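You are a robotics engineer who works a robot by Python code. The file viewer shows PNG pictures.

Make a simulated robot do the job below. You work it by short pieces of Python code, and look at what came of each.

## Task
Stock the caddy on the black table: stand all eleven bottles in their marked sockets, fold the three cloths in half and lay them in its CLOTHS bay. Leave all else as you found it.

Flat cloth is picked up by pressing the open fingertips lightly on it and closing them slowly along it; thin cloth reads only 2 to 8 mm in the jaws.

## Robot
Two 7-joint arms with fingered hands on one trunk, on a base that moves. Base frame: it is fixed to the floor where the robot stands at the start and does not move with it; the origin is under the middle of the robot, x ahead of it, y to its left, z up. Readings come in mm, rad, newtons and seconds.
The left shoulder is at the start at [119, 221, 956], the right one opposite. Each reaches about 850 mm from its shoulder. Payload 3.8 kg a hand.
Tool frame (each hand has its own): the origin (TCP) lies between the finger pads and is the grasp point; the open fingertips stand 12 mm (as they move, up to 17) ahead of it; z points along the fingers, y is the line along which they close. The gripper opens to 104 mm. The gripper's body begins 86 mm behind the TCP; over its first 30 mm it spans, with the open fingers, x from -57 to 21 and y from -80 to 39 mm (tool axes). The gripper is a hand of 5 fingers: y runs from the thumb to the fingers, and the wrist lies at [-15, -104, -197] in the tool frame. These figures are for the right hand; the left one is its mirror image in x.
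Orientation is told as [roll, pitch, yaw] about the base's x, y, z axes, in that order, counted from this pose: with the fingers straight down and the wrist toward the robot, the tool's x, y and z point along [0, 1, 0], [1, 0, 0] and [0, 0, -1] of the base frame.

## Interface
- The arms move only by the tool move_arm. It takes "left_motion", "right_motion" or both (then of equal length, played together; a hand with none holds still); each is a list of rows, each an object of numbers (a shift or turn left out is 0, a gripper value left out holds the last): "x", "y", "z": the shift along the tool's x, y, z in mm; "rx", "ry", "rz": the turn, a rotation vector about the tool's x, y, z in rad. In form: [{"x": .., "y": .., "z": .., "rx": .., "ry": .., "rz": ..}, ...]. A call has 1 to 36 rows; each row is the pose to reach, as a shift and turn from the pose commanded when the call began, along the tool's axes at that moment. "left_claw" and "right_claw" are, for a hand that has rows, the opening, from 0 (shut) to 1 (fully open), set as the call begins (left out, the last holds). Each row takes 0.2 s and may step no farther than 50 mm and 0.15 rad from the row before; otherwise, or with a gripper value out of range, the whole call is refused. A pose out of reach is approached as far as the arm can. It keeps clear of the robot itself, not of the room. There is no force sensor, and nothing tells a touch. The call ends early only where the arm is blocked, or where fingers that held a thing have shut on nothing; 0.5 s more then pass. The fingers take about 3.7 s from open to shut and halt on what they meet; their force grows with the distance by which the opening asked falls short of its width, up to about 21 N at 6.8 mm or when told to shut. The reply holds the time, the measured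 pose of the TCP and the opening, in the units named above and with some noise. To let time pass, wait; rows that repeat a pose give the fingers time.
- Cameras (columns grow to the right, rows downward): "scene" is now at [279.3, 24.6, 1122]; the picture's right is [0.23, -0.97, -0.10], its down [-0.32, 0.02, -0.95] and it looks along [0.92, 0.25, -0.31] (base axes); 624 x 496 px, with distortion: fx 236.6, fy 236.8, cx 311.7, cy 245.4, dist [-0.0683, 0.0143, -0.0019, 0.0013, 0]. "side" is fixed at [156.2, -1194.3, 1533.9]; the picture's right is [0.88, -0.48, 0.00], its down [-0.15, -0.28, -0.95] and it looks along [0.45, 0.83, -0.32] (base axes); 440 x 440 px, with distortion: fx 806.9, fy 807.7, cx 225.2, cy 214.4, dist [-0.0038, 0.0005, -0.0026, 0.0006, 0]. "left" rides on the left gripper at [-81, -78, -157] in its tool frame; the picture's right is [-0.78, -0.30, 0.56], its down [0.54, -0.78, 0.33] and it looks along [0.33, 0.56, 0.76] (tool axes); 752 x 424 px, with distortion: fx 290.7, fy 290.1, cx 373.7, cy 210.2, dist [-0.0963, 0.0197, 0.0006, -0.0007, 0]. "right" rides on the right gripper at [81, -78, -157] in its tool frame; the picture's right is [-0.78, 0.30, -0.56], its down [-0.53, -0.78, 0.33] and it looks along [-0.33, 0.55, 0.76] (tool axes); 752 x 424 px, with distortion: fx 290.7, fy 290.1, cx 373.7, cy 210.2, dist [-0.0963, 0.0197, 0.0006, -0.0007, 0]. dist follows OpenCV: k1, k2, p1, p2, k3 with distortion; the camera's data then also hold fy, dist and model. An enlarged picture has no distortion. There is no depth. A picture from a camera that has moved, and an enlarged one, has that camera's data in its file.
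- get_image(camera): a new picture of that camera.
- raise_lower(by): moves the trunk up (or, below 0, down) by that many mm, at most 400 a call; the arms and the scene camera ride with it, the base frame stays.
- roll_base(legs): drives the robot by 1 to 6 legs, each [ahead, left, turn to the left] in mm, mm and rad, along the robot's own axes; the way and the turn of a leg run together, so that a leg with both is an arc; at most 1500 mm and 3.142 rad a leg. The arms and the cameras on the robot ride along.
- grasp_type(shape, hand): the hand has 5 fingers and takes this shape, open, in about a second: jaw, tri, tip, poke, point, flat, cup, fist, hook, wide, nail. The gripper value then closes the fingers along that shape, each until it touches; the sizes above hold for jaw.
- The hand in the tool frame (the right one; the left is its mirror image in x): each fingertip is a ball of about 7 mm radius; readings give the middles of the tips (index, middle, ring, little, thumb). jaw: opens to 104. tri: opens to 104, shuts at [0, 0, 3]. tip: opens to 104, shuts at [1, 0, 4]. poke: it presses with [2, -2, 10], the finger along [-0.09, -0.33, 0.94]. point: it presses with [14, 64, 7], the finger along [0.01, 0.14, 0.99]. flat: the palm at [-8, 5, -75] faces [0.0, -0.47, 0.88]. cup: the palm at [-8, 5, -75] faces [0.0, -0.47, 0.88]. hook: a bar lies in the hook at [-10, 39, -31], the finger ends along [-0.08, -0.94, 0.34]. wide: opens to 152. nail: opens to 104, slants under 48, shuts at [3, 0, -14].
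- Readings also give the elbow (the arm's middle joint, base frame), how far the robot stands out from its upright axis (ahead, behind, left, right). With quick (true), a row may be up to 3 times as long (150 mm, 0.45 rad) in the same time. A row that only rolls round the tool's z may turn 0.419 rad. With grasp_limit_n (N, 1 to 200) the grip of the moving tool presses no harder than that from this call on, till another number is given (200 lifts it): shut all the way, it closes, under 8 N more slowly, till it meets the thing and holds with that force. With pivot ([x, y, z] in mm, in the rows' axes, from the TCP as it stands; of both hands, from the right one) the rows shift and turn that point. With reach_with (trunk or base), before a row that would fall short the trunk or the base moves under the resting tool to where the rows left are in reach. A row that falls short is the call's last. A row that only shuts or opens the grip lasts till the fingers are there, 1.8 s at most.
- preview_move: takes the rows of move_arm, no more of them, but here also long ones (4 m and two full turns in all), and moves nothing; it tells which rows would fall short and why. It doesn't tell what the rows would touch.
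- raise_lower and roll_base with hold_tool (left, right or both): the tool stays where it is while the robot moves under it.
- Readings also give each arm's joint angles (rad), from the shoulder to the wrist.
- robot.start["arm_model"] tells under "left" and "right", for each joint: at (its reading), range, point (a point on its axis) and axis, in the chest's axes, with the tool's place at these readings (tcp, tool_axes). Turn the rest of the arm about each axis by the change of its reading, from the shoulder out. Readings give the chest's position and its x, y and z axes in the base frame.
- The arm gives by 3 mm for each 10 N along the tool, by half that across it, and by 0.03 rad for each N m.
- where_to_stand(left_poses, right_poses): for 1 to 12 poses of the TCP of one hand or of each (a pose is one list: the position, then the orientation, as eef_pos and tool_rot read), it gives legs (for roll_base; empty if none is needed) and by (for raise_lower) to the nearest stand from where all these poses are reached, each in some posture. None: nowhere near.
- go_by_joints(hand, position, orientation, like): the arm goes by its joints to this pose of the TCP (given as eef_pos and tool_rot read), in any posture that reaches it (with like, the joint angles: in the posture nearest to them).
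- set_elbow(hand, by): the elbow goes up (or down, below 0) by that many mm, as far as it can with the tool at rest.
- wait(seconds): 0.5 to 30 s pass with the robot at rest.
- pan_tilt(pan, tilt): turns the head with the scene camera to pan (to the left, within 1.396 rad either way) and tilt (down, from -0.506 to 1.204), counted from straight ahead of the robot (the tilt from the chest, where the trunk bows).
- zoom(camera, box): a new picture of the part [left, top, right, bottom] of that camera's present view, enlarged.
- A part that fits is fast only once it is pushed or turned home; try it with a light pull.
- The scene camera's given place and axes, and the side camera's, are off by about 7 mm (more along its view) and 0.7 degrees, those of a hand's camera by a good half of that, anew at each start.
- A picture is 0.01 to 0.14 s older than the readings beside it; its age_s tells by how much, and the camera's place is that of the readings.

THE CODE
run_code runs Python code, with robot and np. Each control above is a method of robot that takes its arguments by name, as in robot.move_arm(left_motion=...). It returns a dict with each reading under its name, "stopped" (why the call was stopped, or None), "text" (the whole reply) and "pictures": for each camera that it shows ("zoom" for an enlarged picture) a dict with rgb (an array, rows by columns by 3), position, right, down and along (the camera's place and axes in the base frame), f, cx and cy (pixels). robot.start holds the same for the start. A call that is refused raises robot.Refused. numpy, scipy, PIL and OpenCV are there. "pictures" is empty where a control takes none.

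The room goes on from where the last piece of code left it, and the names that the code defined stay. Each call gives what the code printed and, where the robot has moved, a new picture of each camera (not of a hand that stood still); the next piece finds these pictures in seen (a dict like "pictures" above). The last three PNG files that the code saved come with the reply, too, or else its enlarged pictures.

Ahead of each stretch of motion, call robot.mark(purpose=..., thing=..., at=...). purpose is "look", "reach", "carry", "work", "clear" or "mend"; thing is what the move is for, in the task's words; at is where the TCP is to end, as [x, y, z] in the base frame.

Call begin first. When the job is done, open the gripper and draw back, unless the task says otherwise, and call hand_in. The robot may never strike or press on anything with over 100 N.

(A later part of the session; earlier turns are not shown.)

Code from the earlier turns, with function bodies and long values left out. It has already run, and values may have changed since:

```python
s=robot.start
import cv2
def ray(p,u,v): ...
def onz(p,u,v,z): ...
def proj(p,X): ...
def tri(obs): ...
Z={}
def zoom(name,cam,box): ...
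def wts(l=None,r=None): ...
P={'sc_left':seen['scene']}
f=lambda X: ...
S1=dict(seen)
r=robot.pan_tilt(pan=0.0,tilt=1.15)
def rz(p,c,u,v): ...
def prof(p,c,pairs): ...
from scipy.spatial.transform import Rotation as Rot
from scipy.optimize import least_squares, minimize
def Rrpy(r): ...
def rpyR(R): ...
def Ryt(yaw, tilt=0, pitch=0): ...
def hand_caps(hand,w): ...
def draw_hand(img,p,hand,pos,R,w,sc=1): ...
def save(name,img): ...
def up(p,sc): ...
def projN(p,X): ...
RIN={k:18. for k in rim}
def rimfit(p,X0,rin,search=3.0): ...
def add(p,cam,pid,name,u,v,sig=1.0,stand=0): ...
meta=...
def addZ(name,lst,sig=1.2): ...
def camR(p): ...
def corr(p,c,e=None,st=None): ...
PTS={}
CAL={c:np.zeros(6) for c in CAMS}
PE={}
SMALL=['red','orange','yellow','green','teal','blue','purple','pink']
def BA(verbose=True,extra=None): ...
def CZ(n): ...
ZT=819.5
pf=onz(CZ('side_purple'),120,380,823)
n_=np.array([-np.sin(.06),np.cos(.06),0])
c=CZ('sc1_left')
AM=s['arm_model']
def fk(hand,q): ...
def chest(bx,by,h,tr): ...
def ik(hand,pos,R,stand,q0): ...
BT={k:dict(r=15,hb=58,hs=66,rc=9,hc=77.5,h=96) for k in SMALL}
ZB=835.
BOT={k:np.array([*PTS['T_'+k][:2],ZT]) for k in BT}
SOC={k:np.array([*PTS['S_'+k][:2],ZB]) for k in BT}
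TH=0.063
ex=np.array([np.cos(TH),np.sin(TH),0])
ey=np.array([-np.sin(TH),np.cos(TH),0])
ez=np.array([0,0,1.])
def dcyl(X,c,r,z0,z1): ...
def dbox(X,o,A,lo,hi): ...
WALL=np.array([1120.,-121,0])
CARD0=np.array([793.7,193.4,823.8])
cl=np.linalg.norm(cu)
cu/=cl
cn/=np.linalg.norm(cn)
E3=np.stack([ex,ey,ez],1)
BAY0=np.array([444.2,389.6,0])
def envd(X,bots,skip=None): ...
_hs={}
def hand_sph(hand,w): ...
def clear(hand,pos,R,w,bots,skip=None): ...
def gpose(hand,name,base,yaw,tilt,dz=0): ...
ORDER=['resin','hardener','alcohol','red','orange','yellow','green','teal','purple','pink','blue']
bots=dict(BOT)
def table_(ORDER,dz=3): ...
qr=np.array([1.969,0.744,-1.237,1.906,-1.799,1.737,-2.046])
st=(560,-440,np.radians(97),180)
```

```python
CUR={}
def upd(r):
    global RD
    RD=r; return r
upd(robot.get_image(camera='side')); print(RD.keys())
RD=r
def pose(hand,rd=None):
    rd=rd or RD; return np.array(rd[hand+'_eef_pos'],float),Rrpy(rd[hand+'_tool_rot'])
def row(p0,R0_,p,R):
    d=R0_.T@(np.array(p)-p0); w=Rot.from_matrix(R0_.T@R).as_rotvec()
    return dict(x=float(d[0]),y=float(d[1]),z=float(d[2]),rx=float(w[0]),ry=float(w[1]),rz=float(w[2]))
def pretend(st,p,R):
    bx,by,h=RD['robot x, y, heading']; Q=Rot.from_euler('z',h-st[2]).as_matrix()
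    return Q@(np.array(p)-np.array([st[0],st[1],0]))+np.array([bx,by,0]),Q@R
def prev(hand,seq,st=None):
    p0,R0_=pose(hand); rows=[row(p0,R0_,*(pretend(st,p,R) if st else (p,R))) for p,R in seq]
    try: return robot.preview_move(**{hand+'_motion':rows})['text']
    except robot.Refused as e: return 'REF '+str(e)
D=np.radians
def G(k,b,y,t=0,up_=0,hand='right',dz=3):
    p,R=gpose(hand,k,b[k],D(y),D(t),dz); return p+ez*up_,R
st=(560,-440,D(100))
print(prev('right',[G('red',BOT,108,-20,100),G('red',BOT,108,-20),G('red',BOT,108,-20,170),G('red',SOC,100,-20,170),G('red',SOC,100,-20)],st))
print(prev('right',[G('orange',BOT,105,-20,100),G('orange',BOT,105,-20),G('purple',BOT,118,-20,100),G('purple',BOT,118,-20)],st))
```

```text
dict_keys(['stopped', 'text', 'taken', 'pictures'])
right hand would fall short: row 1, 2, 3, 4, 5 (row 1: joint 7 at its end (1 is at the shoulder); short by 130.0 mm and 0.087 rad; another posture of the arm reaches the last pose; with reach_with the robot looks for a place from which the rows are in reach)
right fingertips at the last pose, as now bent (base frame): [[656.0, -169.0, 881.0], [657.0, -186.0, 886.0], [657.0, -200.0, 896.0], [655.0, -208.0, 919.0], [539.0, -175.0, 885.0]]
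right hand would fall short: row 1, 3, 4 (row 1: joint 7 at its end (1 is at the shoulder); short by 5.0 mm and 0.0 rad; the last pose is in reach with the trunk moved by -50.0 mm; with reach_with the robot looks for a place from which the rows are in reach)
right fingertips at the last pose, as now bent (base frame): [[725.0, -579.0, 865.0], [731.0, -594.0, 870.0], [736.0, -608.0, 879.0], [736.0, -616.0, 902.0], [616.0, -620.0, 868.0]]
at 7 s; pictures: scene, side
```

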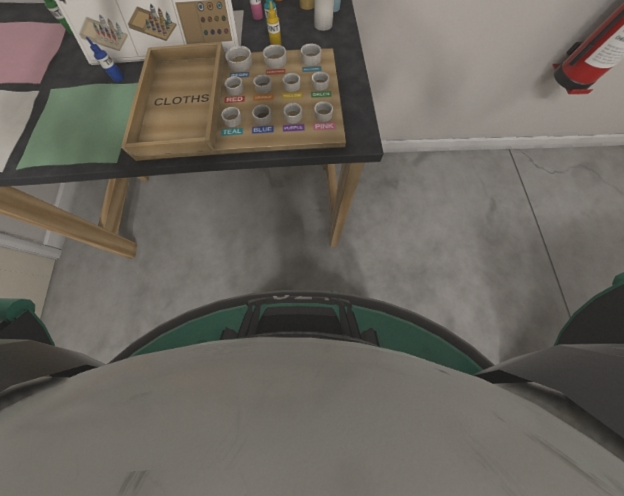

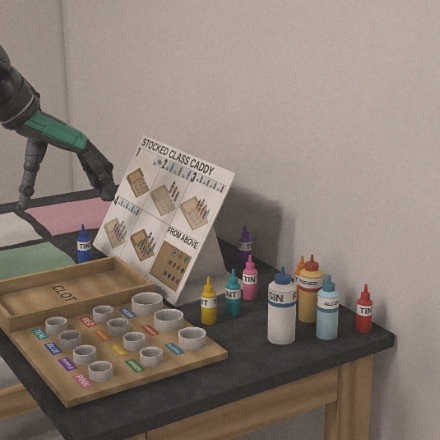

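```python
def ik_el(hand,pos,R,stand,q0,elb=None,wq=0.3,wl=0.05,free=False):
    c,Rc=chest(*stand); p=Rc.T@(np.array(pos)-c); Rl=Rc.T@R
    lo,hi=np.array(AM[hand]['range']).T
    if free: lo=lo.copy();hi=hi.copy();lo[[4,6]]=-7;hi[[4,6]]=7
    def res(q):
        a,b,pts=fk(hand,q); r=[a-p,200*Rot.from_matrix(b@Rl.T).as_rotvec(),wq*(q-q0)]
        if elb is not None: r.append(wl*(Rc@pts[3]+c-elb))
        return np.concatenate(r)
    r=least_squares(res,np.clip(q0,lo+.06,hi-.06),bounds=(lo+.05,hi-.05))
    pts=fk(hand,r.x)[2]
    return r.x,np.linalg.norm(r.fun[:6]),Rc@pts[3]+c
def swivel(hand,pose_,stand,q0,phis):
    pos,R=pose_; c,Rc=chest(*stand); sh=c+Rc@np.array(AM[hand]['point'][1]); wr=pos+R@np.array([-15 if hand=='right' else 15,-104,-197])
    u=(wr-sh); d=np.linalg.norm(u); u/=d; dn=-ez+u*u[2]; dn/=np.linalg.norm(dn); out=np.cross(dn,u) if hand=='right' else np.cross(u,dn)
    for ph in phis:
        e=sh+u*d*0.47+np.sqrt(max(311**2-d*d/4,900))*(np.cos(D(ph))*dn+np.sin(D(ph))*out)
        q,er,el=ik_el(hand,pos,R,stand,q0,e,0.05,0.01,True); q0=q
        print('   ',ph,np.round(q,2),round(er,1),f(el),'d',round(d))
st=(560,-440,D(100),180)
for nm,ps in [('red',G('red',BOT,108,-20)),('orange',G('orange',BOT,105,-20)),('resin',G('resin',BOT,100,0)),('pinkS',G('pink',SOC,80,0))]:
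    print(nm); swivel('right',ps,st,qr,[20,45,70,95,120])
print('purple'); swivel('right',G('purple',BOT,118,-20),(600,-420,D(100),40),qr,[20,45,70,95,120])
```

```text
red
    20 [ 2.08  2.52 -2.03  2.18 -1.98  0.85 -3.65] 0.1 [ 994. -521. 1072.] d 340
    45 [ 2.08  2.52 -2.03  2.18 -1.98  0.85 -3.65] 0.0 [ 994. -522. 1073.] d 340
    70 [ 2.08  2.52 -2.03  2.18 -1.98  0.85 -3.65] 0.0 [ 994. -522. 1073.] d 340
    95 [ 1.75  2.4  -1.94  2.18 -1.92  0.61 -3.51] 0.0 [1018. -514. 1147.] d 340
    120 [ 1.19  2.3  -1.7   2.18 -1.97  0.27 -3.2 ] 0.0 [1030. -468. 1248.] d 340
orange
    20 [ 2.51  1.88 -2.52  1.78 -2.15  0.82 -3.18] 0.0 [1055. -340. 1099.] d 438
    45 [ 2.51  1.88 -2.52  1.78 -2.15  0.82 -3.18] 0.0 [1055. -340. 1099.] d 438
    70 [ 2.51  1.88 -2.52  1.78 -2.15  0.82 -3.18] 0.0 [1055. -340. 1099.] d 438
    95 [ 2.08  1.77 -2.2   1.78 -2.1   0.7  -3.07] 0.0 [1061. -332. 1139.] d 438
    120 [ 0.31  1.83 -0.71  1.78 -2.05  0.42 -2.78] 0.0 [1051. -297. 1228.] d 438
resin
    20 [ 2.7   2.52 -2.32  2.38 -2.15  1.45 -3.13] 0.0 [ 974. -426.  968.] d 287
    45 [ 2.7   2.52 -2.32  2.38 -2.15  1.45 -3.13] 0.0 [ 974. -426.  968.] d 287
    70 [ 2.29  2.28 -2.14  2.38 -2.01  1.15 -2.95] 0.0 [1027. -447. 1057.] d 287
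    95 [ 1.62  2.13 -1.7   2.38 -1.9   0.79 -2.78] 0.0 [1052. -440. 1173.] d 287
    120 [ 0.85  2.19 -1.17  2.38 -1.87  0.43 -2.57] 0.0 [1036. -403. 1285.] d 287
pinkS
    20 [ 0.98  0.56 -1.22  2.23 -2.77  1.96 -1.54] 0.1 [ 864. -133. 1005.] d 329
    45 [ 0.98  0.56 -1.22  2.23 -2.77  1.96 -1.54] 0.0 [ 864. -132. 1006.] d 329
    70 [ 1.18  0.6  -1.4   2.23 -2.62  1.89 -1.39] 0.0 [ 870. -110. 1048.] d 329
    95 [ 1.68  0.59 -1.83  2.23 -2.33  1.66 -1.09] 0.0 [ 861.  -79. 1157.] d 329
    120 [ 2.1   0.41 -2.19  2.23 -2.11  1.36 -0.87] 0.0 [ 817.  -84. 1262.] d 329
purple
    20 [ 1.22  0.74  0.1   1.19 -2.52  1.49 -3.92] 0.0 [963. -63. 893.] d 548
    45 [ 1.26  0.99 -0.27  1.19 -2.17  1.33 -3.76] 0.0 [1009.  -89.  927.] d 548
    70 [ 1.57  1.2  -0.91  1.19 -1.84  1.12 -3.66] 0.0 [1038. -110.  980.] d 548
    95 [ 2.32  1.24 -1.97  1.19 -1.48  0.89 -3.64] 0.0 [1043. -119. 1043.] d 548
    120 [ 2.67  1.14 -2.52  1.19 -1.21  0.75 -3.68] 0.0 [1033. -119. 1083.] d 548
at 7 s; pictures: none, as the robot has not moved
```

```python
ql=np.array(RD['left_joint angles'])
for st in [(220,430,-0.15),(230,470,0),(240,500,0)]:
    for y in (-25,-40):
        print(st,y,prev('left',[G('green',BOT,y,0,120,'left'),G('green',BOT,y,0,0,'left')],st)[:230])
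        q,e,el=ik('left',*G('green',BOT,y,0,0,'left'),st+(180,),ql); print('   ',np.round(q,2),round(e,1),f(el))
st=(560,-440,D(100))
for y in (45,60,75,90):
    print(y,prev('left',[G('green',SOC,y,0,120,'left'),G('green',SOC,y,0,0,'left')],st)[:200])
print('door foot',[f(onz(P['sc_left'],u,v,0)) for u,v in [(215,302),(140,350),(100,395)]], 'thing',f(onz(S1['right'],532,410,0)))
```

```text
(220, 430, -0.15) -25 every row is in reach
left fingertips at the last pose, as now bent (base frame): [[693.0, 356.0, 870.0], [699.0, 372.0, 869.0], [704.0, 388.0, 873.0], [706.0, 403.0, 892.0], [582.0, 394.0, 871.0]]
    [ 1.07  0.92 -0.87  1.2   1.27 -0.96 -0.17] 0.0 [ 498.  832. 1070.]
(220, 430, -0.15) -40 every row is in reach
left fingertips at the last pose, as now bent (base frame): [[685.0, 342.0, 870.0], [694.0, 356.0, 869.0], [704.0, 370.0, 873.0], [709.0, 385.0, 892.0], [588.0, 408.0, 871.0]]
    [ 1.07  0.84 -0.76  1.04  1.41 -1.08 -0.6 ] 0.0 [ 509.  815. 1064.]
(230, 470, 0) -25 every row is in reach
left fingertips at the last pose, as now bent (base frame): [[728.0, 208.0, 869.0], [736.0, 223.0, 868.0], [744.0, 238.0, 872.0], [748.0, 253.0, 891.0], [624.0, 263.0, 870.0]]
    [ 1.18  0.63 -0.96  1.11  1.16 -0.99 -0.12] 0.0 [ 501.  844. 1062.]
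(230, 470, 0) -40 every row is in reach
left fingertips at the last pose, as now bent (base frame): [[718.0, 196.0, 869.0], [729.0, 209.0, 868.0], [741.0, 221.0, 872.0], [748.0, 235.0, 891.0], [632.0, 276.0, 870.0]]
    [ 1.19  0.56 -0.86  0.95  1.31 -1.08 -0.56] 0.0 [ 511.  828. 1062.]
(240, 500, 0) -25 every row is in reach
left fingertips at the last pose, as now bent (base frame): [[718.0, 178.0, 869.0], [726.0, 193.0, 868.0], [734.0, 208.0, 872.0], [738.0, 223.0, 891.0], [614.0, 233.0, 870.0]]
    [ 1.18  0.63 -1.    1.2   1.11 -0.99 -0.01] 0.0 [ 510.  874. 1060.]
(240, 500, 0) -40 every row is in reach
left fingertips at the last pose, as now bent (base frame): [[708.0, 166.0, 869.0], [720.0, 179.0, 868.0], [731.0, 191.0, 872.0], [739.0, 204.0, 891.0], [622.0, 246.0, 870.0]]
    [ 1.17  0.58 -0.91  1.06  1.28 -1.06 -0.44] 0.0 [ 517.  861. 1057.]
45 every row is in reach
left fingertips at the last pose, as now bent (base frame): [[422.0, -206.0, 884.0], [436.0, -197.0, 883.0], [451.0, -189.0, 887.0], [461.0, -178.0, 906.0], [359.0, -107.0, 885.0
60 every row is in reach
left fingertips at the last pose, as now bent (base frame): [[434.0, -198.0, 884.0], [446.0, -185.0, 883.0], [458.0, -173.0, 887.0], [465.0, -160.0, 906.0], [348.0, -118.0, 885.0
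75 every row is in reach
left fingertips at the last pose, as now bent (base frame): [[444.0, -186.0, 884.0], [452.0, -171.0, 883.0], [460.0, -156.0, 887.0], [464.0, -141.0, 906.0], [341.0, -132.0, 885.0
90 every row is in reach
left fingertips at the last pose, as now bent (base frame): [[451.0, -172.0, 884.0], [455.0, -156.0, 883.0], [459.0, -139.0, 887.0], [458.0, -124.0, 906.0], [337.0, -146.0, 885.0
door foot [array([ 402., 1534.,    0.]), array([-132., 1676.,    0.]), array([-410., 1586.,    0.])] thing [  708. -2407.     0.]
at 7 s; pictures: scene, side
```

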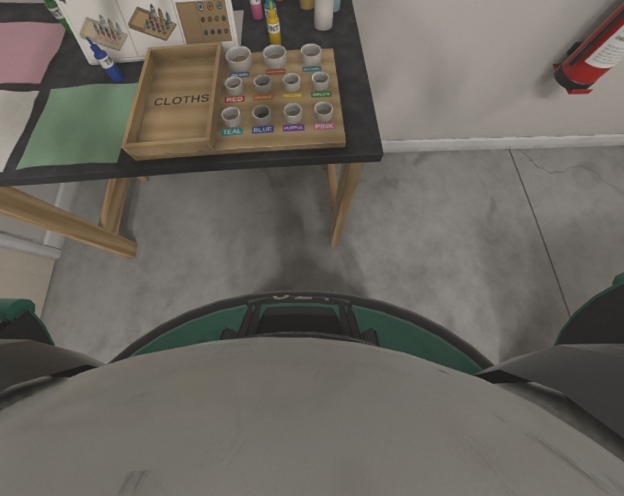

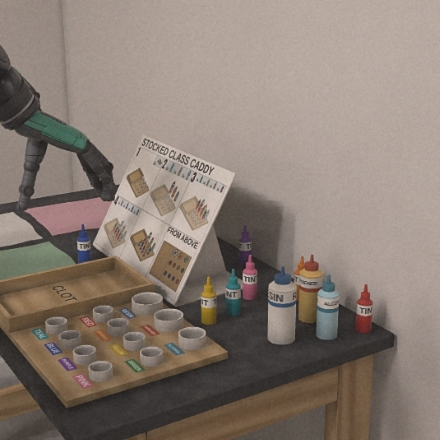

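```python
robot.mark(purpose='reach',thing='green bottle',at=[727,779,1216])
r=upd(robot.roll_base(legs=[[219,478,0]]))
print(r['stopped'])
r=upd(robot.pan_tilt(pan=0.2,tilt=0.6))
print(r['text'])
```

```text
None
time_s: 11.6
left_eef_pos: [724.6, 783.6, 1217.4]
left_tool_rot: [0.002, 0.009, -0.002]
left_opening: 103.8
left_shape: jaw
left_fingertips: [[-5.9, 57.8, 3.1], [11.1, 59.9, 3.1], [27.8, 60.2, 0.2], [42.2, 56.0, -19.5], [0.2, -59.5, 2.3]]
left_joint angles: [1.653, 1.009, -0.757, 1.738, 1.262, -1.831, 0.543]
left_elbow: [435.1, 939.9, 1184.0]
right_eef_pos: [700.2, 375.1, 1186.9]
right_tool_rot: [-0.007, 0.0, 0.002]
right_opening: 103.8
right_shape: jaw
right_fingertips: [[5.6, 58.2, 3.3], [-11.0, 59.7, 3.0], [-28.3, 58.7, 0.1], [-43.0, 57.3, -19.3], [-1.0, -58.6, 2.1]]
right_joint angles: [1.972, 0.744, -1.237, 1.906, -1.799, 1.738, -2.046]
right_elbow: [485.9, 84.9, 1243.9]
trunk travel left (down, up): [-246.0, 211.0]
robot x, y, heading: [213.2, 484.5, -0.001]
stands out: [580.0, 370.0, 540.0, 470.0]
chest position: [223.5, 482.0, 1173.5]
chest axes: [[0.993, 0.0024, -0.1179], [-0.0025, 1.0, -0.0001], [0.1179, 0.0004, 0.993]]
head pan, tilt: [0.201, 0.602]
at 12 s; pictures: scene, right, left, side
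```

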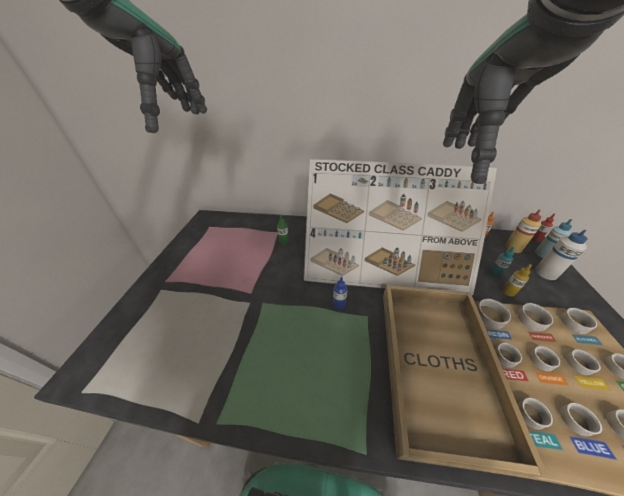

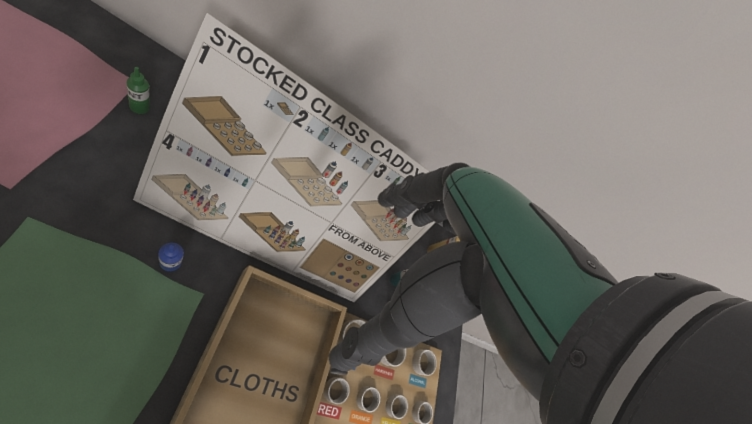

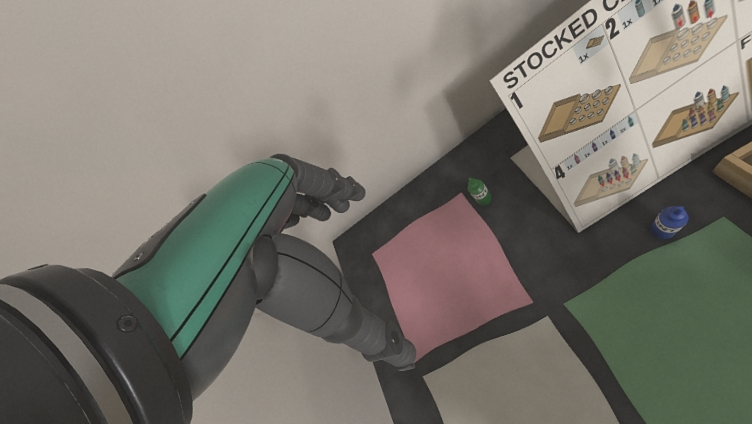

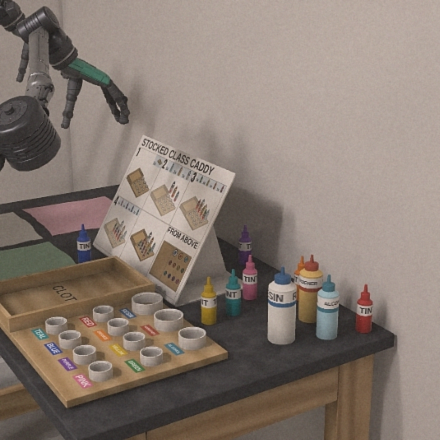

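```python
S2=dict(seen)
def zm(name,cam,pid,box):
    meta[name]=(cam,pid); return zoom(name,cam,box)
zm('s3_g','scene','s3',[250,200,380,320])
zm('l3_g','left','l3',[440,130,720,270])
zm('r3_g','right','r3',[20,50,300,290])
```

```text
at 12 s; pictures: 059_zoom.png, 060_zoom.png, 061_zoom.png
```

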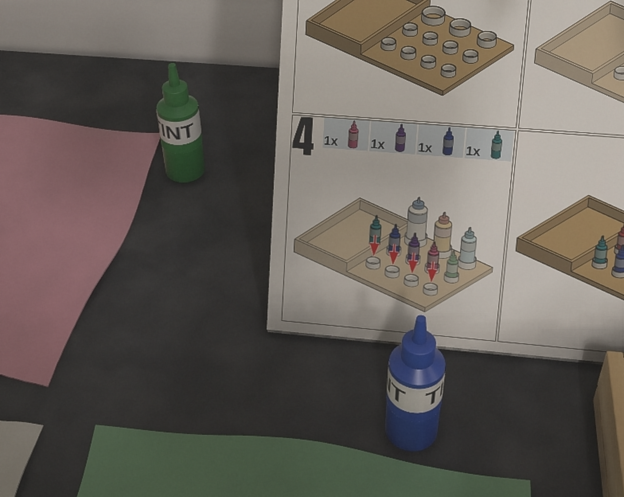

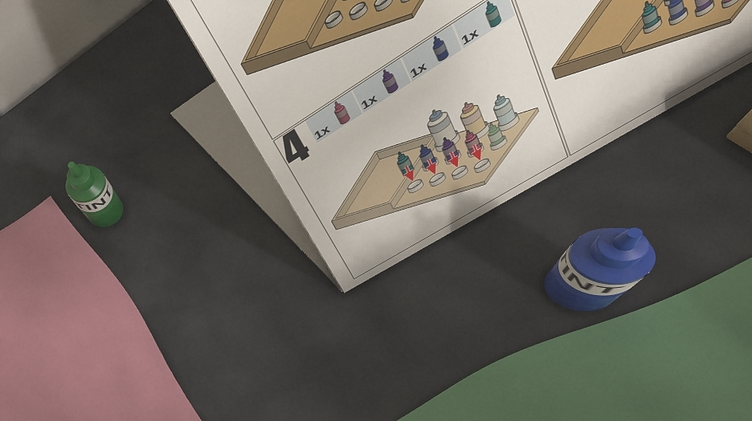

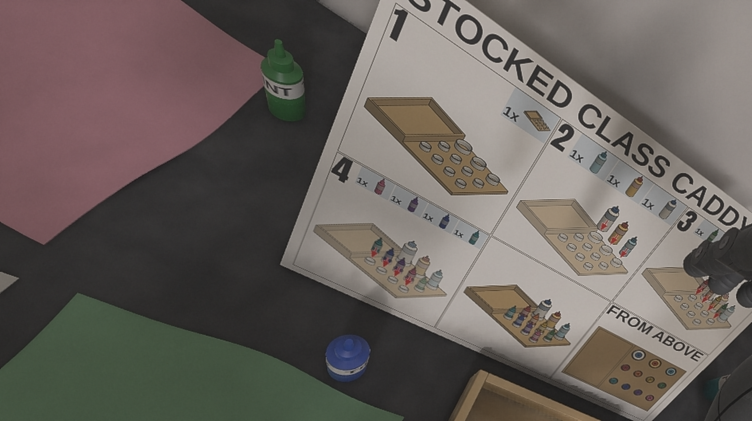

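```python
STAND={}
def addZ(name,lst,sig=1.2):
    for n,u,v in lst: add(Z[n],*meta[n],name,u,v,sig,STAND.get(meta[n][1],0))
for k in('s3','l3','r3'): STAND[k]=1
addZ('T_green',[('s3_g',173,65),('l3_g',71,164),('r3_g',278,42)])
addZ('T_blue',[('s3_g',421,319),('l3_g',637,232),('r3_g',348,339)],1.5)
addZ('card_bl',[('s3_g',267,330),('l3_g',344,292),('r3_g',281,264),('sc2_green',258,360),('side_left',256,258)],1.5)
addZ('cg_fl',[('s3_g',96,426),('r3_g',78,293),('sc1_left',414,217),('sc2_green',43,434)],1.5)
addZ('cp_nr',[('s3_g',48,386),('r3_g',43,244),('sc1_left',401,204),('sc2_green',25,411)],1.5)
addZ('cg_fr',[('s3_g',530,480),('r3_g',404,417)],1.5)
add(S2['scene'],'scene','s3','card_tl',310,159,0.7,1); add(S2['left'],'left','l3','card_tl',490,80,0.7,1); add(S2['right'],'right','r3','card_tl',208,13,0.7,1)
addZ('bay_fl',[('r3_g',479,369),('s3_g',607,352)],2)
zm('s3_s','scene','s3',[450,200,624,440])
for k in ['resin','hardener','alcohol','red','orange','yellow','teal','blue']:
    q=corr(Z['s3_s'],CAL['scene']); u0=projN(q,PTS['S_'+k]); 
    u,sc_,dz=rimfit(q,PTS['S_'+k],RIN[k]-0.8,6); print(k,np.round(u-u0,1),round(sc_),round(dz))
    if sc_>30: add(Z['s3_s'],'scene','s3','S_'+k,*u,0.7,1)
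BA()
for n in ['T_green','T_blue','card_bl','card_tl','cg_fl','cp_nr','cg_fr','bay_fl','S_red']: print(n,np.round(PTS[n],1))
print(PE[('left','l3')])
zm('s3_cl','scene','s3',[60,200,400,470])
```

```text
resin [0.4 0.4] 48 0
hardener [0.3 0.3] 48 -1
alcohol [0.7 0.5] 47 -2
red [0.7 0.8] 53 -2
orange [0.7 0.8] 53 -2
yellow [0.5 0.7] 52 -2
teal [1.  1.4] 57 -1
blue [1.2 1.9] 56 -1
rms 0.3865833000820498
scene [ 6.752  0.917 17.398  0.005 -0.004 -0.005]
side [-0.101 -0.246 -2.462  0.003  0.004  0.002]
left [ 2.514  0.589 -3.435 -0.003 -0.006 -0.004]
right [-0.25  -4.064 -3.733  0.004  0.008  0.008]
stand 1 [ 0.884 -0.601  0.001]
T_green [914.1 710.4 916.2]
T_blue [713.5 512.8 916.2]
card_bl [768.4 611.3 824.2]
card_tl [ 917.7  620.6 1084.7]
cg_fl [680.1 693.2 820.5]
cp_nr [701.4 732.4 821. ]
cg_fr [692.4 444.7 821.7]
bay_fl [754.  409.6 865.5]
S_red [634.9 180.  854.9]
[ 0.287 -0.021 -1.204  0.     0.     0.   ]
at 12 s; pictures: 062_zoom.png, 063_zoom.png
```

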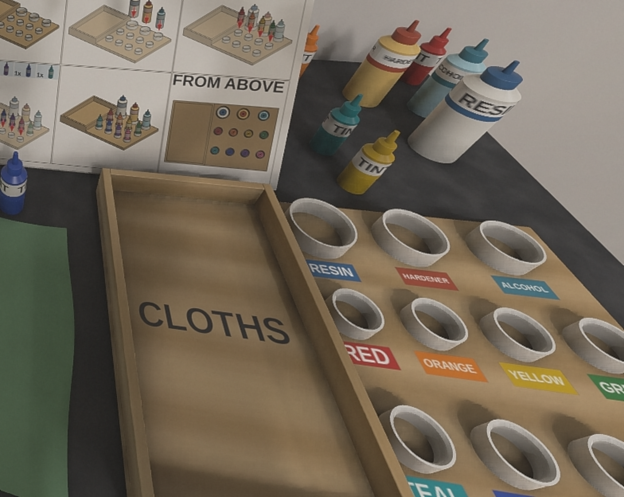

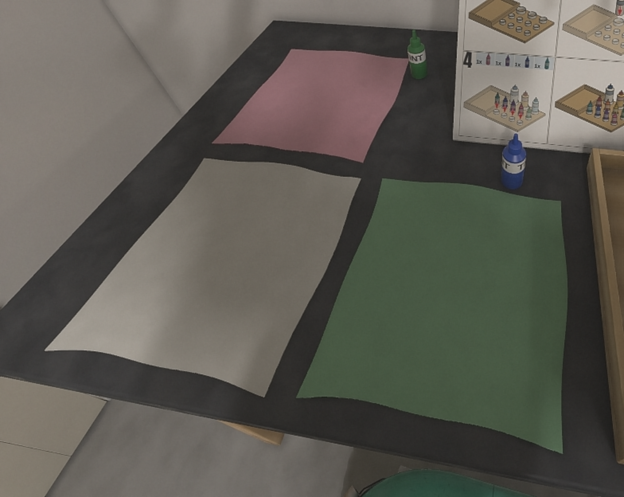

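```python
from scipy.spatial.transform import Slerp
for k in BT: BOT[k]=np.array([*PTS['T_'+k][:2],ZT]); SOC[k]=np.array([*PTS['S_'+k][:2],ZB])
def dense(wps,blend=40):
    # wps: list of (p,R); corners are rounded; returns dense arrays of positions and rotations
    Ps=np.array([w[0] for w in wps],float); Rs=Rot.from_matrix(np.array([w[1] for w in wps]))
    L=np.array([max(np.linalg.norm(Ps[i+1]-Ps[i]),300*(Rs[i].inv()*Rs[i+1]).magnitude(),1e-3) for i in range(len(Ps)-1)])
    S=np.r_[0,np.cumsum(L)]; ss=np.linspace(0,S[-1],int(S[-1])+2)
    lin=lambda t:np.stack([np.interp(t,S,Ps[:,j]) for j in range(3)],-1)
    X=lin(ss)
    for i in range(1,len(Ps)-1):
        b=min(blend if np.isscalar(blend) else blend[i-1],L[i-1]*0.5,L[i]*0.5)
        if b<1: continue
        m=(ss>S[i]-b)&(ss<S[i]+b); t=((ss[m]-S[i]+b)/(2*b))[:,None]
        X[m]=(1-t)**2*lin(S[i]-b)+2*t*(1-t)*Ps[i]+t*t*lin(S[i]+b)
    return ss,X,Slerp(S,Rs)(np.clip(ss,0,S[-1]))
def timing(Ltot,v,v0,v1,acc=14):
    out=[];s_=0;st=v0
    while s_<Ltot-1e-6:
        rem=Ltot-s_; st=min(v,st,np.sqrt(v1*v1+2*acc*max(rem-v1,0))*0.9+0.1*v1); s_+=st; out.append(s_); st+=acc
    out=np.array(out); return out*Ltot/out[-1]
def path(hand,wps,v=42,v0=16,v1=12,blend=40,n=None):
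    p0,R0_=pose(hand); ss,X,Rr=dense([(p0,R0_)]+list(wps),blend)
    ts=timing(ss[-1],v,v0,v1)
    if n: ts=np.interp(np.arange(1,n+1)/n,np.arange(len(ts)+1)/len(ts),np.r_[0,ts])
    Xi=np.stack([np.interp(ts,ss,X[:,j]) for j in range(3)],-1); Ri=Slerp(ss,Rr)(np.clip(ts,0,ss[-1])).as_matrix()
    return [(Xi[i],Ri[i]) for i in range(len(ts))]
def rows(hand,seq):
    p0,R0_=pose(hand); return [row(p0,R0_,p,R) for p,R in seq]
BOTS=dict(BOT); HELD={'left':None,'right':None}
def check(hand,seq,w,skip=None):
    c=[clear(hand,p,R,w,BOTS,skip) for p,R in seq]; i=int(np.argmin([k[0] for k in c])); out='hand %s row %d/%d'%(c[i],i+1,len(seq))
    if HELD[hand]:
        k,Bl,al=HELD[hand]; b=BT[k]; cc=[]
        for p,R in seq:
            X=np.array([p+R@(Bl+al*h) for h in np.arange(b['r']*0.6,b['hb'],8)]); Dd={n:v.min()-b['r'] for n,v in envd(X,BOTS,k).items() if n!='table'}; n=min(Dd,key=Dd.get); cc.append((round(float(Dd[n]),1),n))
        i=int(np.argmin([k[0] for k in cc])); out+=' load %s row %d'%(cc[i],i+1)
    return out
def brief(hand):
    r=RD; print(hand,'t',r['time_s'],'stop',r['stopped'],'pos',r[hand+'_eef_pos'],'rot',r[hand+'_tool_rot'],'open',r[hand+'_opening'],'q',np.round(r[hand+'_joint angles'],2),'elbow',r[hand+'_elbow'])
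def move(hand,wps,claw=None,dry=False,w=None,skip=None,extra={},hold=0,**kw):
    seq=path(hand,wps,**kw); seq+=[seq[-1]]*hold; rw=rows(hand,seq)
    if dry:
        print(check(hand,seq,w or RD[hand+'_opening'],skip), '|', robot.preview_move(**{hand+'_motion':rw})['text'].split('\n')[0]); return seq
    a={hand+'_motion':rw}; a.update(extra)
    if claw is not None: a[hand+'_claw']=float(claw)
    upd(robot.move_arm(**a)); brief(hand)
    if 'short' in RD['text'] or RD['stopped']: print(RD['text'][:600])
    return RD
g=G('green',BOT,-25,0,0,'left'); pre=G('green',BOT,-25,0,72,'left')
move('left',[(pre[0]+np.array([-10,8,60]),pre[1]),pre],dry=True)
robot.mark(purpose='reach',thing='green bottle',at=g[0].tolist())
move('left',[(pre[0]+np.array([-10,8,60]),pre[1]),pre],claw=54/104)
print(RD['left_fingertips'])
```

```text
hand (51.8, 'green') row 11/11 | every row is in reach
left t 14.7 stop None pos [912.8, 708.0, 945.1] rot [0.004, -0.002, -0.433] open 53.6 q [ 1.32  0.58 -0.93  1.06  1.15 -1.12 -0.11] elbow [508.0, 844.0, 1092.0]
[[-6.9, 33.3, 3.8], [10.9, 34.7, 3.9], [26.7, 34.7, 0.8], [42.3, 36.7, -12.2], [-0.3, -34.9, 3.0]]
at 15 s; pictures: scene, left, side
```

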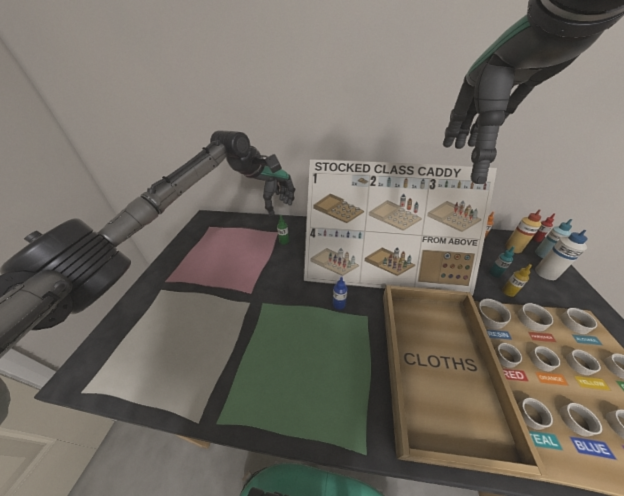

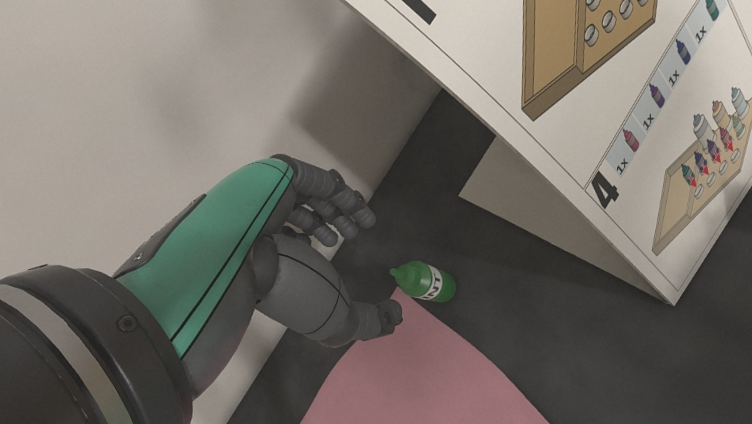

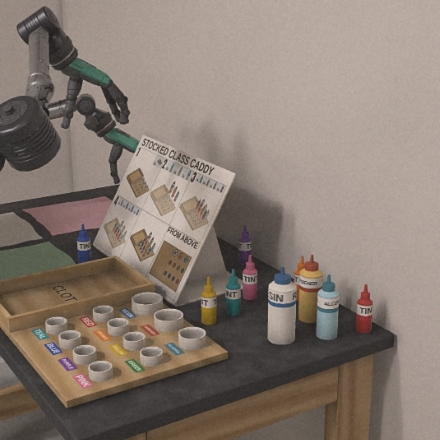

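```python
def basis(a):
    a=a/np.linalg.norm(a); u=np.cross(a,[0,1,0.]); u/=np.linalg.norm(u); return a,u,np.cross(a,u)
def circ(c,a,r,n=48):
    a,u,v=basis(np.array(a,float)); t=np.linspace(0,2*np.pi,n,endpoint=False); return c+r*(np.outer(np.cos(t),u)+np.outer(np.sin(t),v))
def poly(im,p,X,col,closed=True):
    u=projN(p,X); cv2.polylines(im,[np.round(u*16).astype(np.int32)],closed,col,1,cv2.LINE_AA,4)
def draw_b(im,p,k,B,a=ez,col=(255,255,0)):
    b=BT[k]
    for h,r in [(0,b['r']),(b['hb'],b['r']),(b['hc'],b['rc']),(b['h'],2.3)]: poly(im,p,circ(B+a*h,a,r),col)
def draw_s(im,p,k,C,col=(0,255,255)):
    zr=PTS['S_'+k][2]
    for r in (BT[k]['r']+2.2,BT[k]['r']+5.2): poly(im,p,circ(np.array([C[0],C[1],zr]),ez,r),col)
def draw_t(im,p,hand,col=(255,0,255)):
    p0,R=pose(hand)
    for t in RD[hand+'_fingertips']:
        X=p0+R@np.array(t); poly(im,p,circ(X,X-p['position'],7),col)
LAST={}
def look(cam,X,half=70):
    base=robot.get_image(camera=cam)['pictures'][cam]; q=corr(base,CAL[cam]); u=projN(q,X); d=np.linalg.norm(X-q['position'])
    H,W=base['rgb'].shape[:2]; rr=np.hypot(u[0]-base['cx'],u[1]-base['cy'])/base['f']
    hh=max(half*base['f']/d*(1+0.5*rr*rr),H/12); hw=hh*W/H
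    box=[max(0,u[0]-hw),max(0,u[1]-hh),min(W,u[0]+hw),min(H,u[1]+hh)]
    z=robot.zoom(camera=cam,box=[int(round(b)) for b in box])['pictures']['zoom']; LAST[cam]=z
    return corr(z,CAL[cam])
def show(ps,fn,name='v.png'):
    ims=[]
    for p in ps:
        im=np.ascontiguousarray(p['rgb']).copy(); fn(im,p); ims.append(im)
    H=max(i.shape[0] for i in ims); save(name,np.hstack([np.pad(i,((0,H-i.shape[0]),(0,0),(0,0))) for i in ims]))
ps=[look('left',BOT['green']+ez*85,65),look('scene',BOT['green']+ez*90,100)]
show(ps,lambda im,p:(draw_b(im,p,'green',BOT['green']),draw_t(im,p,'left')))
```

```text
at 15 s; pictures: v.png
```

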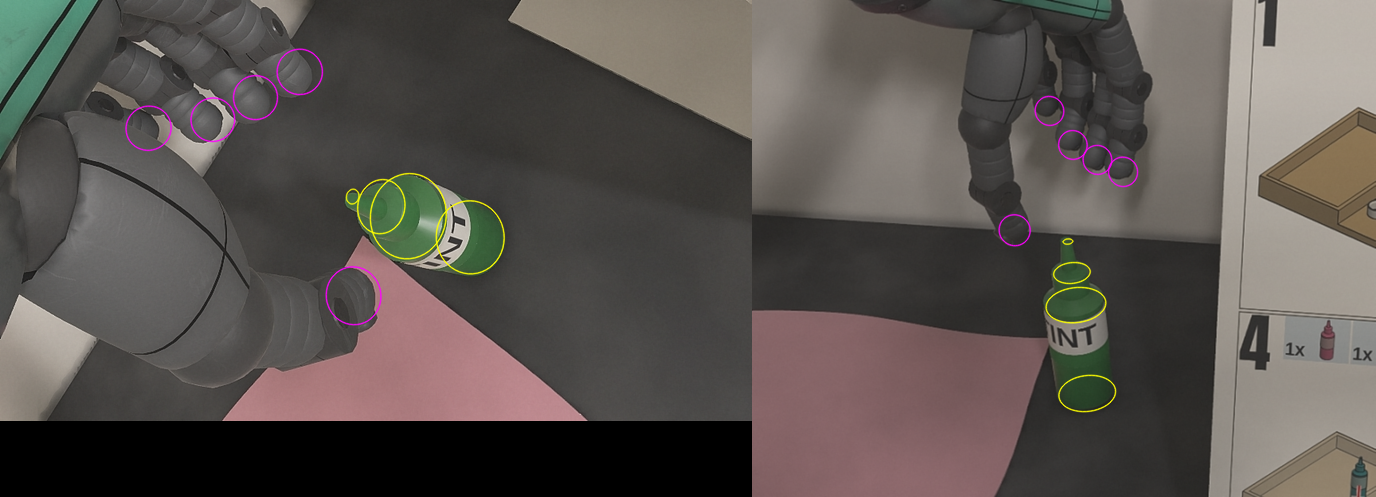

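```python
def grip(hand,w,lim=None,n=1):
    a={hand+'_motion':[dict(x=0.)]*n,hand+'_claw':float(np.clip(w/104,0,1))}
    if lim: a['grasp_limit_n']=lim
    upd(robot.move_arm(**a)); brief(hand); print(RD[hand+'_fingertips'])
move('left',[g],v=26,v0=14,v1=8)
grip('left',21,10)
ps=[look('left',BOT['green']+ez*50,65),look('scene',BOT['green']+ez*60,100)]
show(ps,lambda im,p:(draw_b(im,p,'green',BOT['green']),draw_t(im,p,'left')))
```

```text
left t 16.1 stop None pos [912.5, 707.8, 871.9] rot [-0.005, 0.0, -0.438] open 53.6 q [ 1.21  0.55 -0.93  0.99  1.14 -1.   -0.18] elbow [502.2, 835.1, 1063.9]
left t 17.6 stop None pos [912.5, 708.0, 872.0] rot [-0.005, 0.0, -0.438] open 24.2 q [ 1.21  0.55 -0.93  0.99  1.14 -1.   -0.18] elbow [502.2, 835.1, 1063.9]
[[-5.7, 18.1, 3.8], [11.4, 18.9, 4.3], [26.9, 13.6, 0.2], [42.4, 15.0, -12.0], [0.1, -19.4, 1.6]]
at 18 s; pictures: scene, left, side, v.png
```

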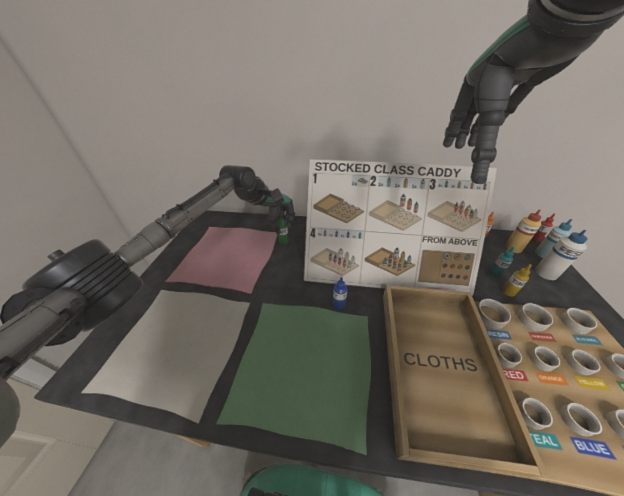

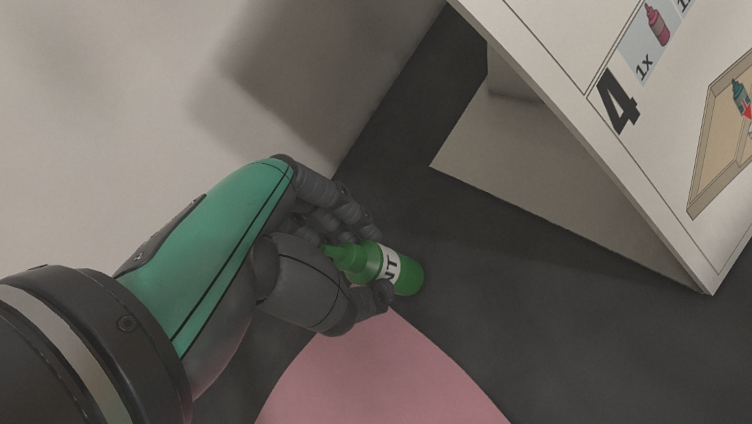

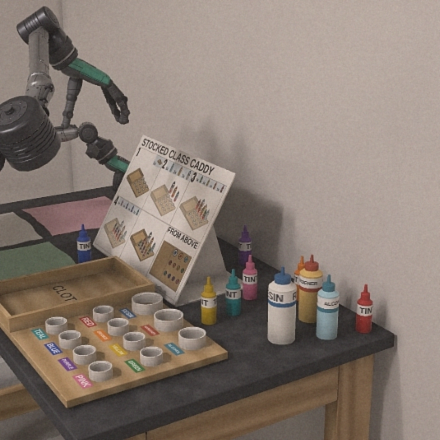

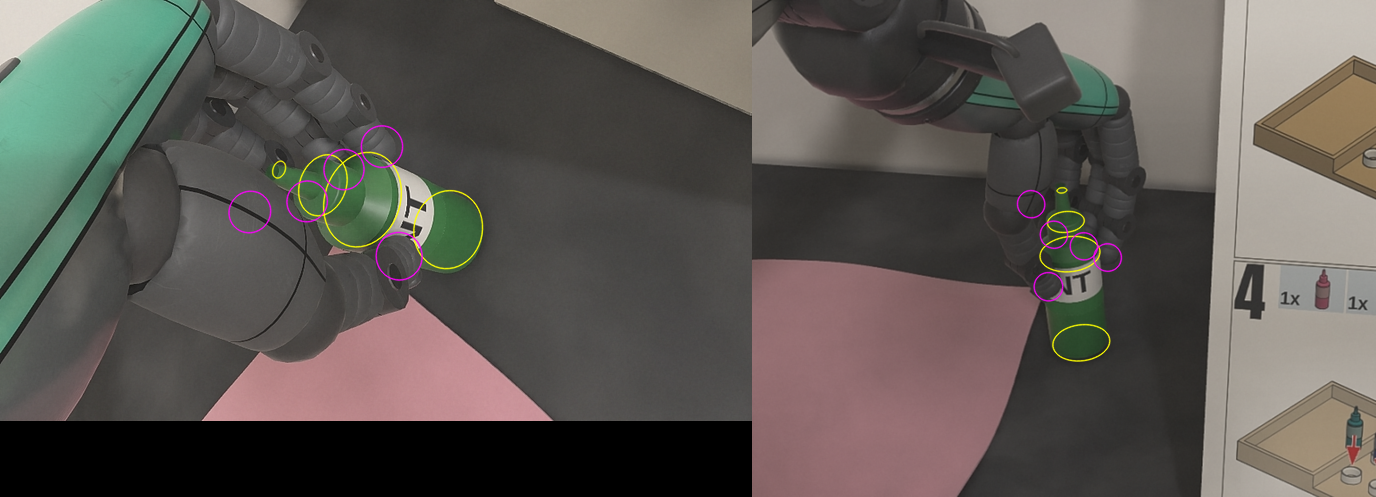

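```python
def take(hand,k):
    p0,R=pose(hand); HELD[hand]=(k,R.T@(BOTS[k]-p0),R.T@ez); del BOTS[k]
take('left','green')
p0,R=pose('left')
carry=(np.array([220+440,482+170,1060.]),Ryt(D(-25)))
wp=[(p0+ez*70,R),(p0+np.array([-120,0,160]),R),carry]
move('left',wp,dry=True,blend=50)
robot.mark(purpose='carry',thing='green bottle',at=carry[0].tolist())
move('left',wp,blend=50)
robot.mark(purpose='look',thing='floor at the right end of the black table',at=carry[0].tolist())
upd(robot.pan_tilt(pan=-1.3,tilt=0.6)); print(RD['left_opening'])
```

```text
hand (50.0, 'card') row 4/11 load (76.4, 'card') row 4 | every row is in reach
left t 20.3 stop None pos [660.2, 651.2, 1059.5] rot [0.002, -0.002, -0.437] open 23.6 q [ 1.24  1.13 -0.79  2.26  1.29 -1.44  0.58] elbow [400.8, 958.2, 1126.0]
22.3
at 22 s; pictures: scene, left, side
```

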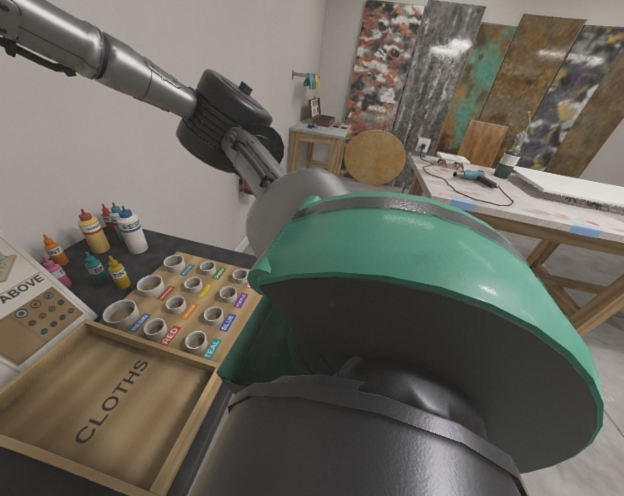

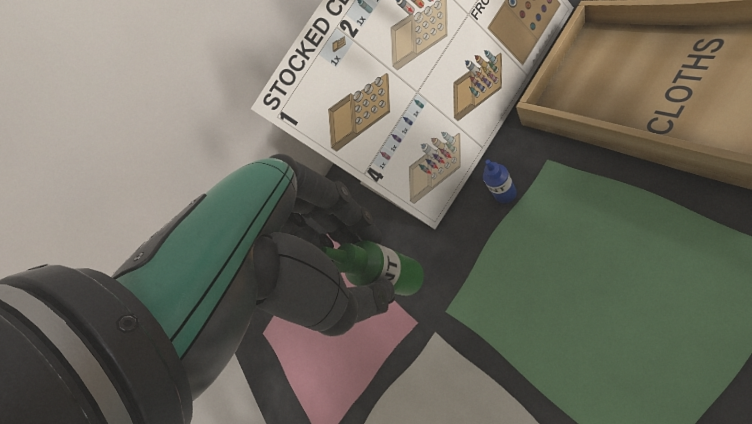

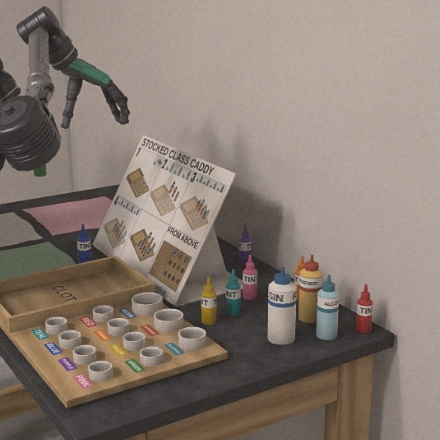

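```python
print(RD['left_fingertips'],RD['left_opening'])
P['sc_right']=seen['scene']; q=corr(seen['scene'],CAL['scene']); print(q['position'])
for z in (700,800,900):
    print(z,[f(onz(q,u,v,z)) for u,v in [(411,153),(425,197),(624,236),(624,190)]])
print('floor',[f(onz(q,u,v,0)) for u,v in [(575,335),(420,195),(600,420)]])
zoom('sc_right','scene',[380,130,624,360])
def held(hand):
    k,Bl,al=HELD[hand]; p0,R=pose(hand); return k,p0+R@Bl,R@al
k,B,a=held('left')
ps=[look('left',B+ez*50,55)]
show(ps,lambda im,p:(draw_b(im,p,k,B,a),draw_t(im,p,'left')))
save('w.png',Z['sc_right']['rgb'])
```

```text
[[-6.1, 17.5, 3.7], [10.9, 18.5, 3.7], [26.9, 12.1, 0.3], [42.9, 14.0, -11.8], [0.3, -20.3, 3.4]] 22.3
[ 291.684  375.461 1304.41 ]
700 [array([ -128., -2790.,   700.]), array([ -132., -1367.,   700.]), array([-1562., -1503.,   700.]), array([-2838., -3254.,   700.])]
800 [array([  -59., -2266.,   800.]), array([  -62., -1079.,   800.]), array([-1255., -1192.,   800.]), array([-2320., -2654.,   800.])]
900 [array([   11., -1742.,   900.]), array([   8., -790.,  900.]), array([-949., -881.,  900.]), array([-1802., -2053.,   900.])]
floor [array([-1533., -1142.,     0.]), array([ -550., -3424.,     0.]), array([-1286.,  -498.,     0.])]
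at 22 s; pictures: v.png, w.png
```

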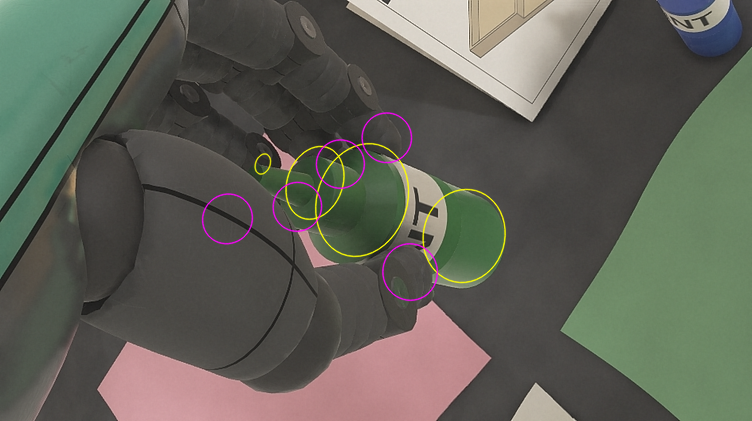

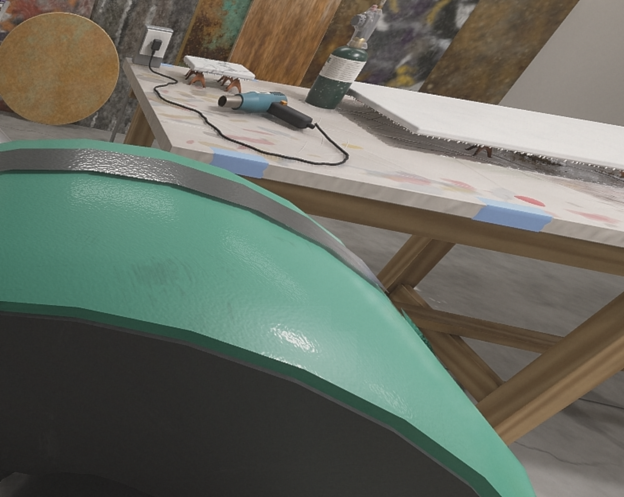

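```python
robot.mark(purpose='carry',thing='green bottle',at=[515,45,1060])
upd(robot.roll_base(legs=[[-140,-610,0]])); print(RD['stopped'],RD['robot x, y, heading'],RD['chest position'],RD['stands out'],RD['left_opening'])
```

```text
None [79.4, -139.3, 0.004] [85.8, -137.7, 1174.1] [560.0, 370.0, 550.0, 470.0] 22.3
at 27 s; pictures: scene, right, left, side
```

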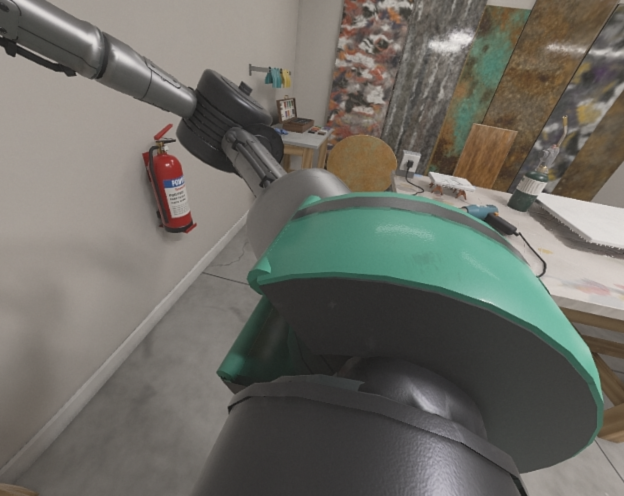

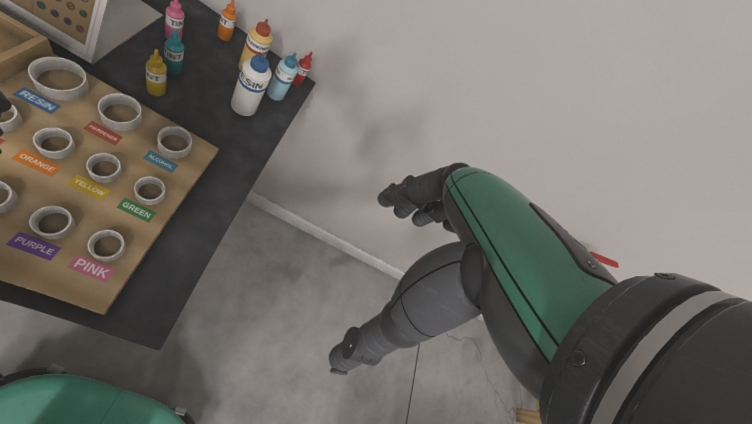

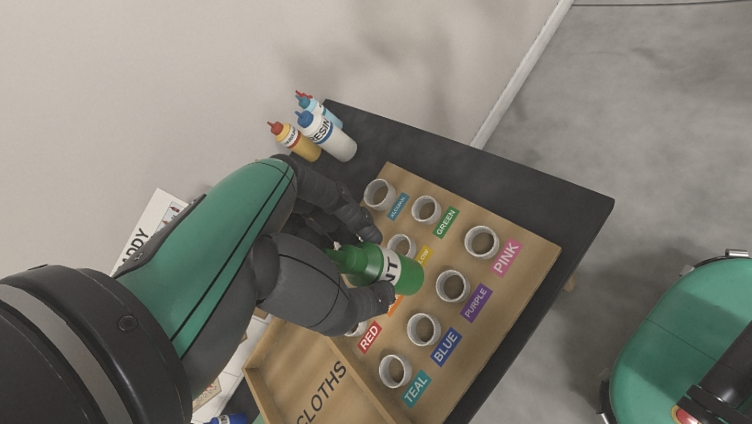

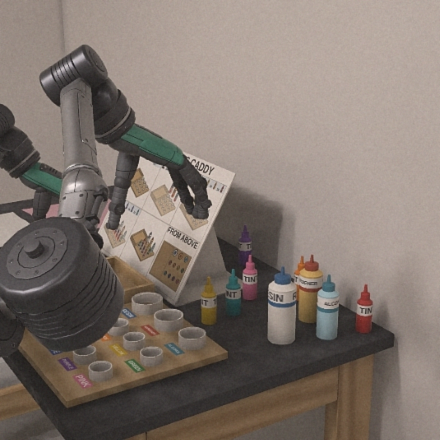

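```python
S3=dict(seen); q2=corr(seen['scene'],CAL['scene']); q=corr(P['sc_right'],CAL['scene'])
X,e=tri([(q,411,153),(q2,394,175)]); print('far corner',f(X),e)
X2,e=tri([(q,503,177),(q2,519,208)]); print('torch foot',f(X2),e)
print('near corner',f(onz(q,425,197,X2[2])),f(onz(q,624,236,X2[2])))
print('extinguisher',f(onz(q2,180,232,650)), 'skirting',[f(onz(q2,u,v,0)) for u,v in [(203,273),(100,385),(15,483)]])
def addsocks(name,keys,thr=35):
    cam,pid=meta[name]; q=corr(Z[name],CAL[cam])
    for k in keys:
        u0=projN(q,PTS['S_'+k]); u,sc_,dz=rimfit(q,PTS['S_'+k],RIN[k]-0.8,5); print(k,np.round(u-u0,1),round(sc_),round(dz),end='; ')
        if sc_>thr: add(Z[name],cam,pid,'S_'+k,*u,0.7,STAND.get(pid,0))
    print()
STAND.update(l4=2,r4=2)
zm('l4_s','left','l4',[330,150,570,410]); addsocks('l4_s',['alcohol','green','pink','purple','blue','teal'])
zm('r4_s','right','r4',[0,0,340,290]); addsocks('r4_s',['resin','hardener','alcohol','orange','yellow','green','pink','purple'])
zm('l4_b','left','l4',[250,75,400,175])
```

```text
far corner [   35. -1529.   939.] [4.7, 4.7]
torch foot [ -651. -1594.   895.] [3.6, 3.6]
near corner [   4. -805.  895.] [-964. -897.  895.]
extinguisher [ 932. -973.  650.] skirting [array([ 1178., -1319.,     0.]), array([1148., -448.,    0.]), array([1110., -106.,   -0.])]
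alcohol [ 1.  -0.2] 48 -2; green [ 1.1 -0.1] 51 -1; pink [1.1 0.6] 58 2; purple [1.  0.9] 56 3; blue [1.2 0.7] 58 1; teal [1.1 0.3] 53 2; 
resin [-3.2  0.7] 47 0; hardener [-2.5  0.6] 50 0; alcohol [-1.8  0.6] 45 -2; orange [-3.5  1. ] 54 -1; yellow [-2.7  1. ] 52 -1; green [-2.1  0.8] 51 -2; pink [-2.8  1.4] 56 1; purple [-3.4  1.4] 54 2;
at 27 s; pictures: 087_zoom.png, 088_zoom.png, 089_zoom.png
```

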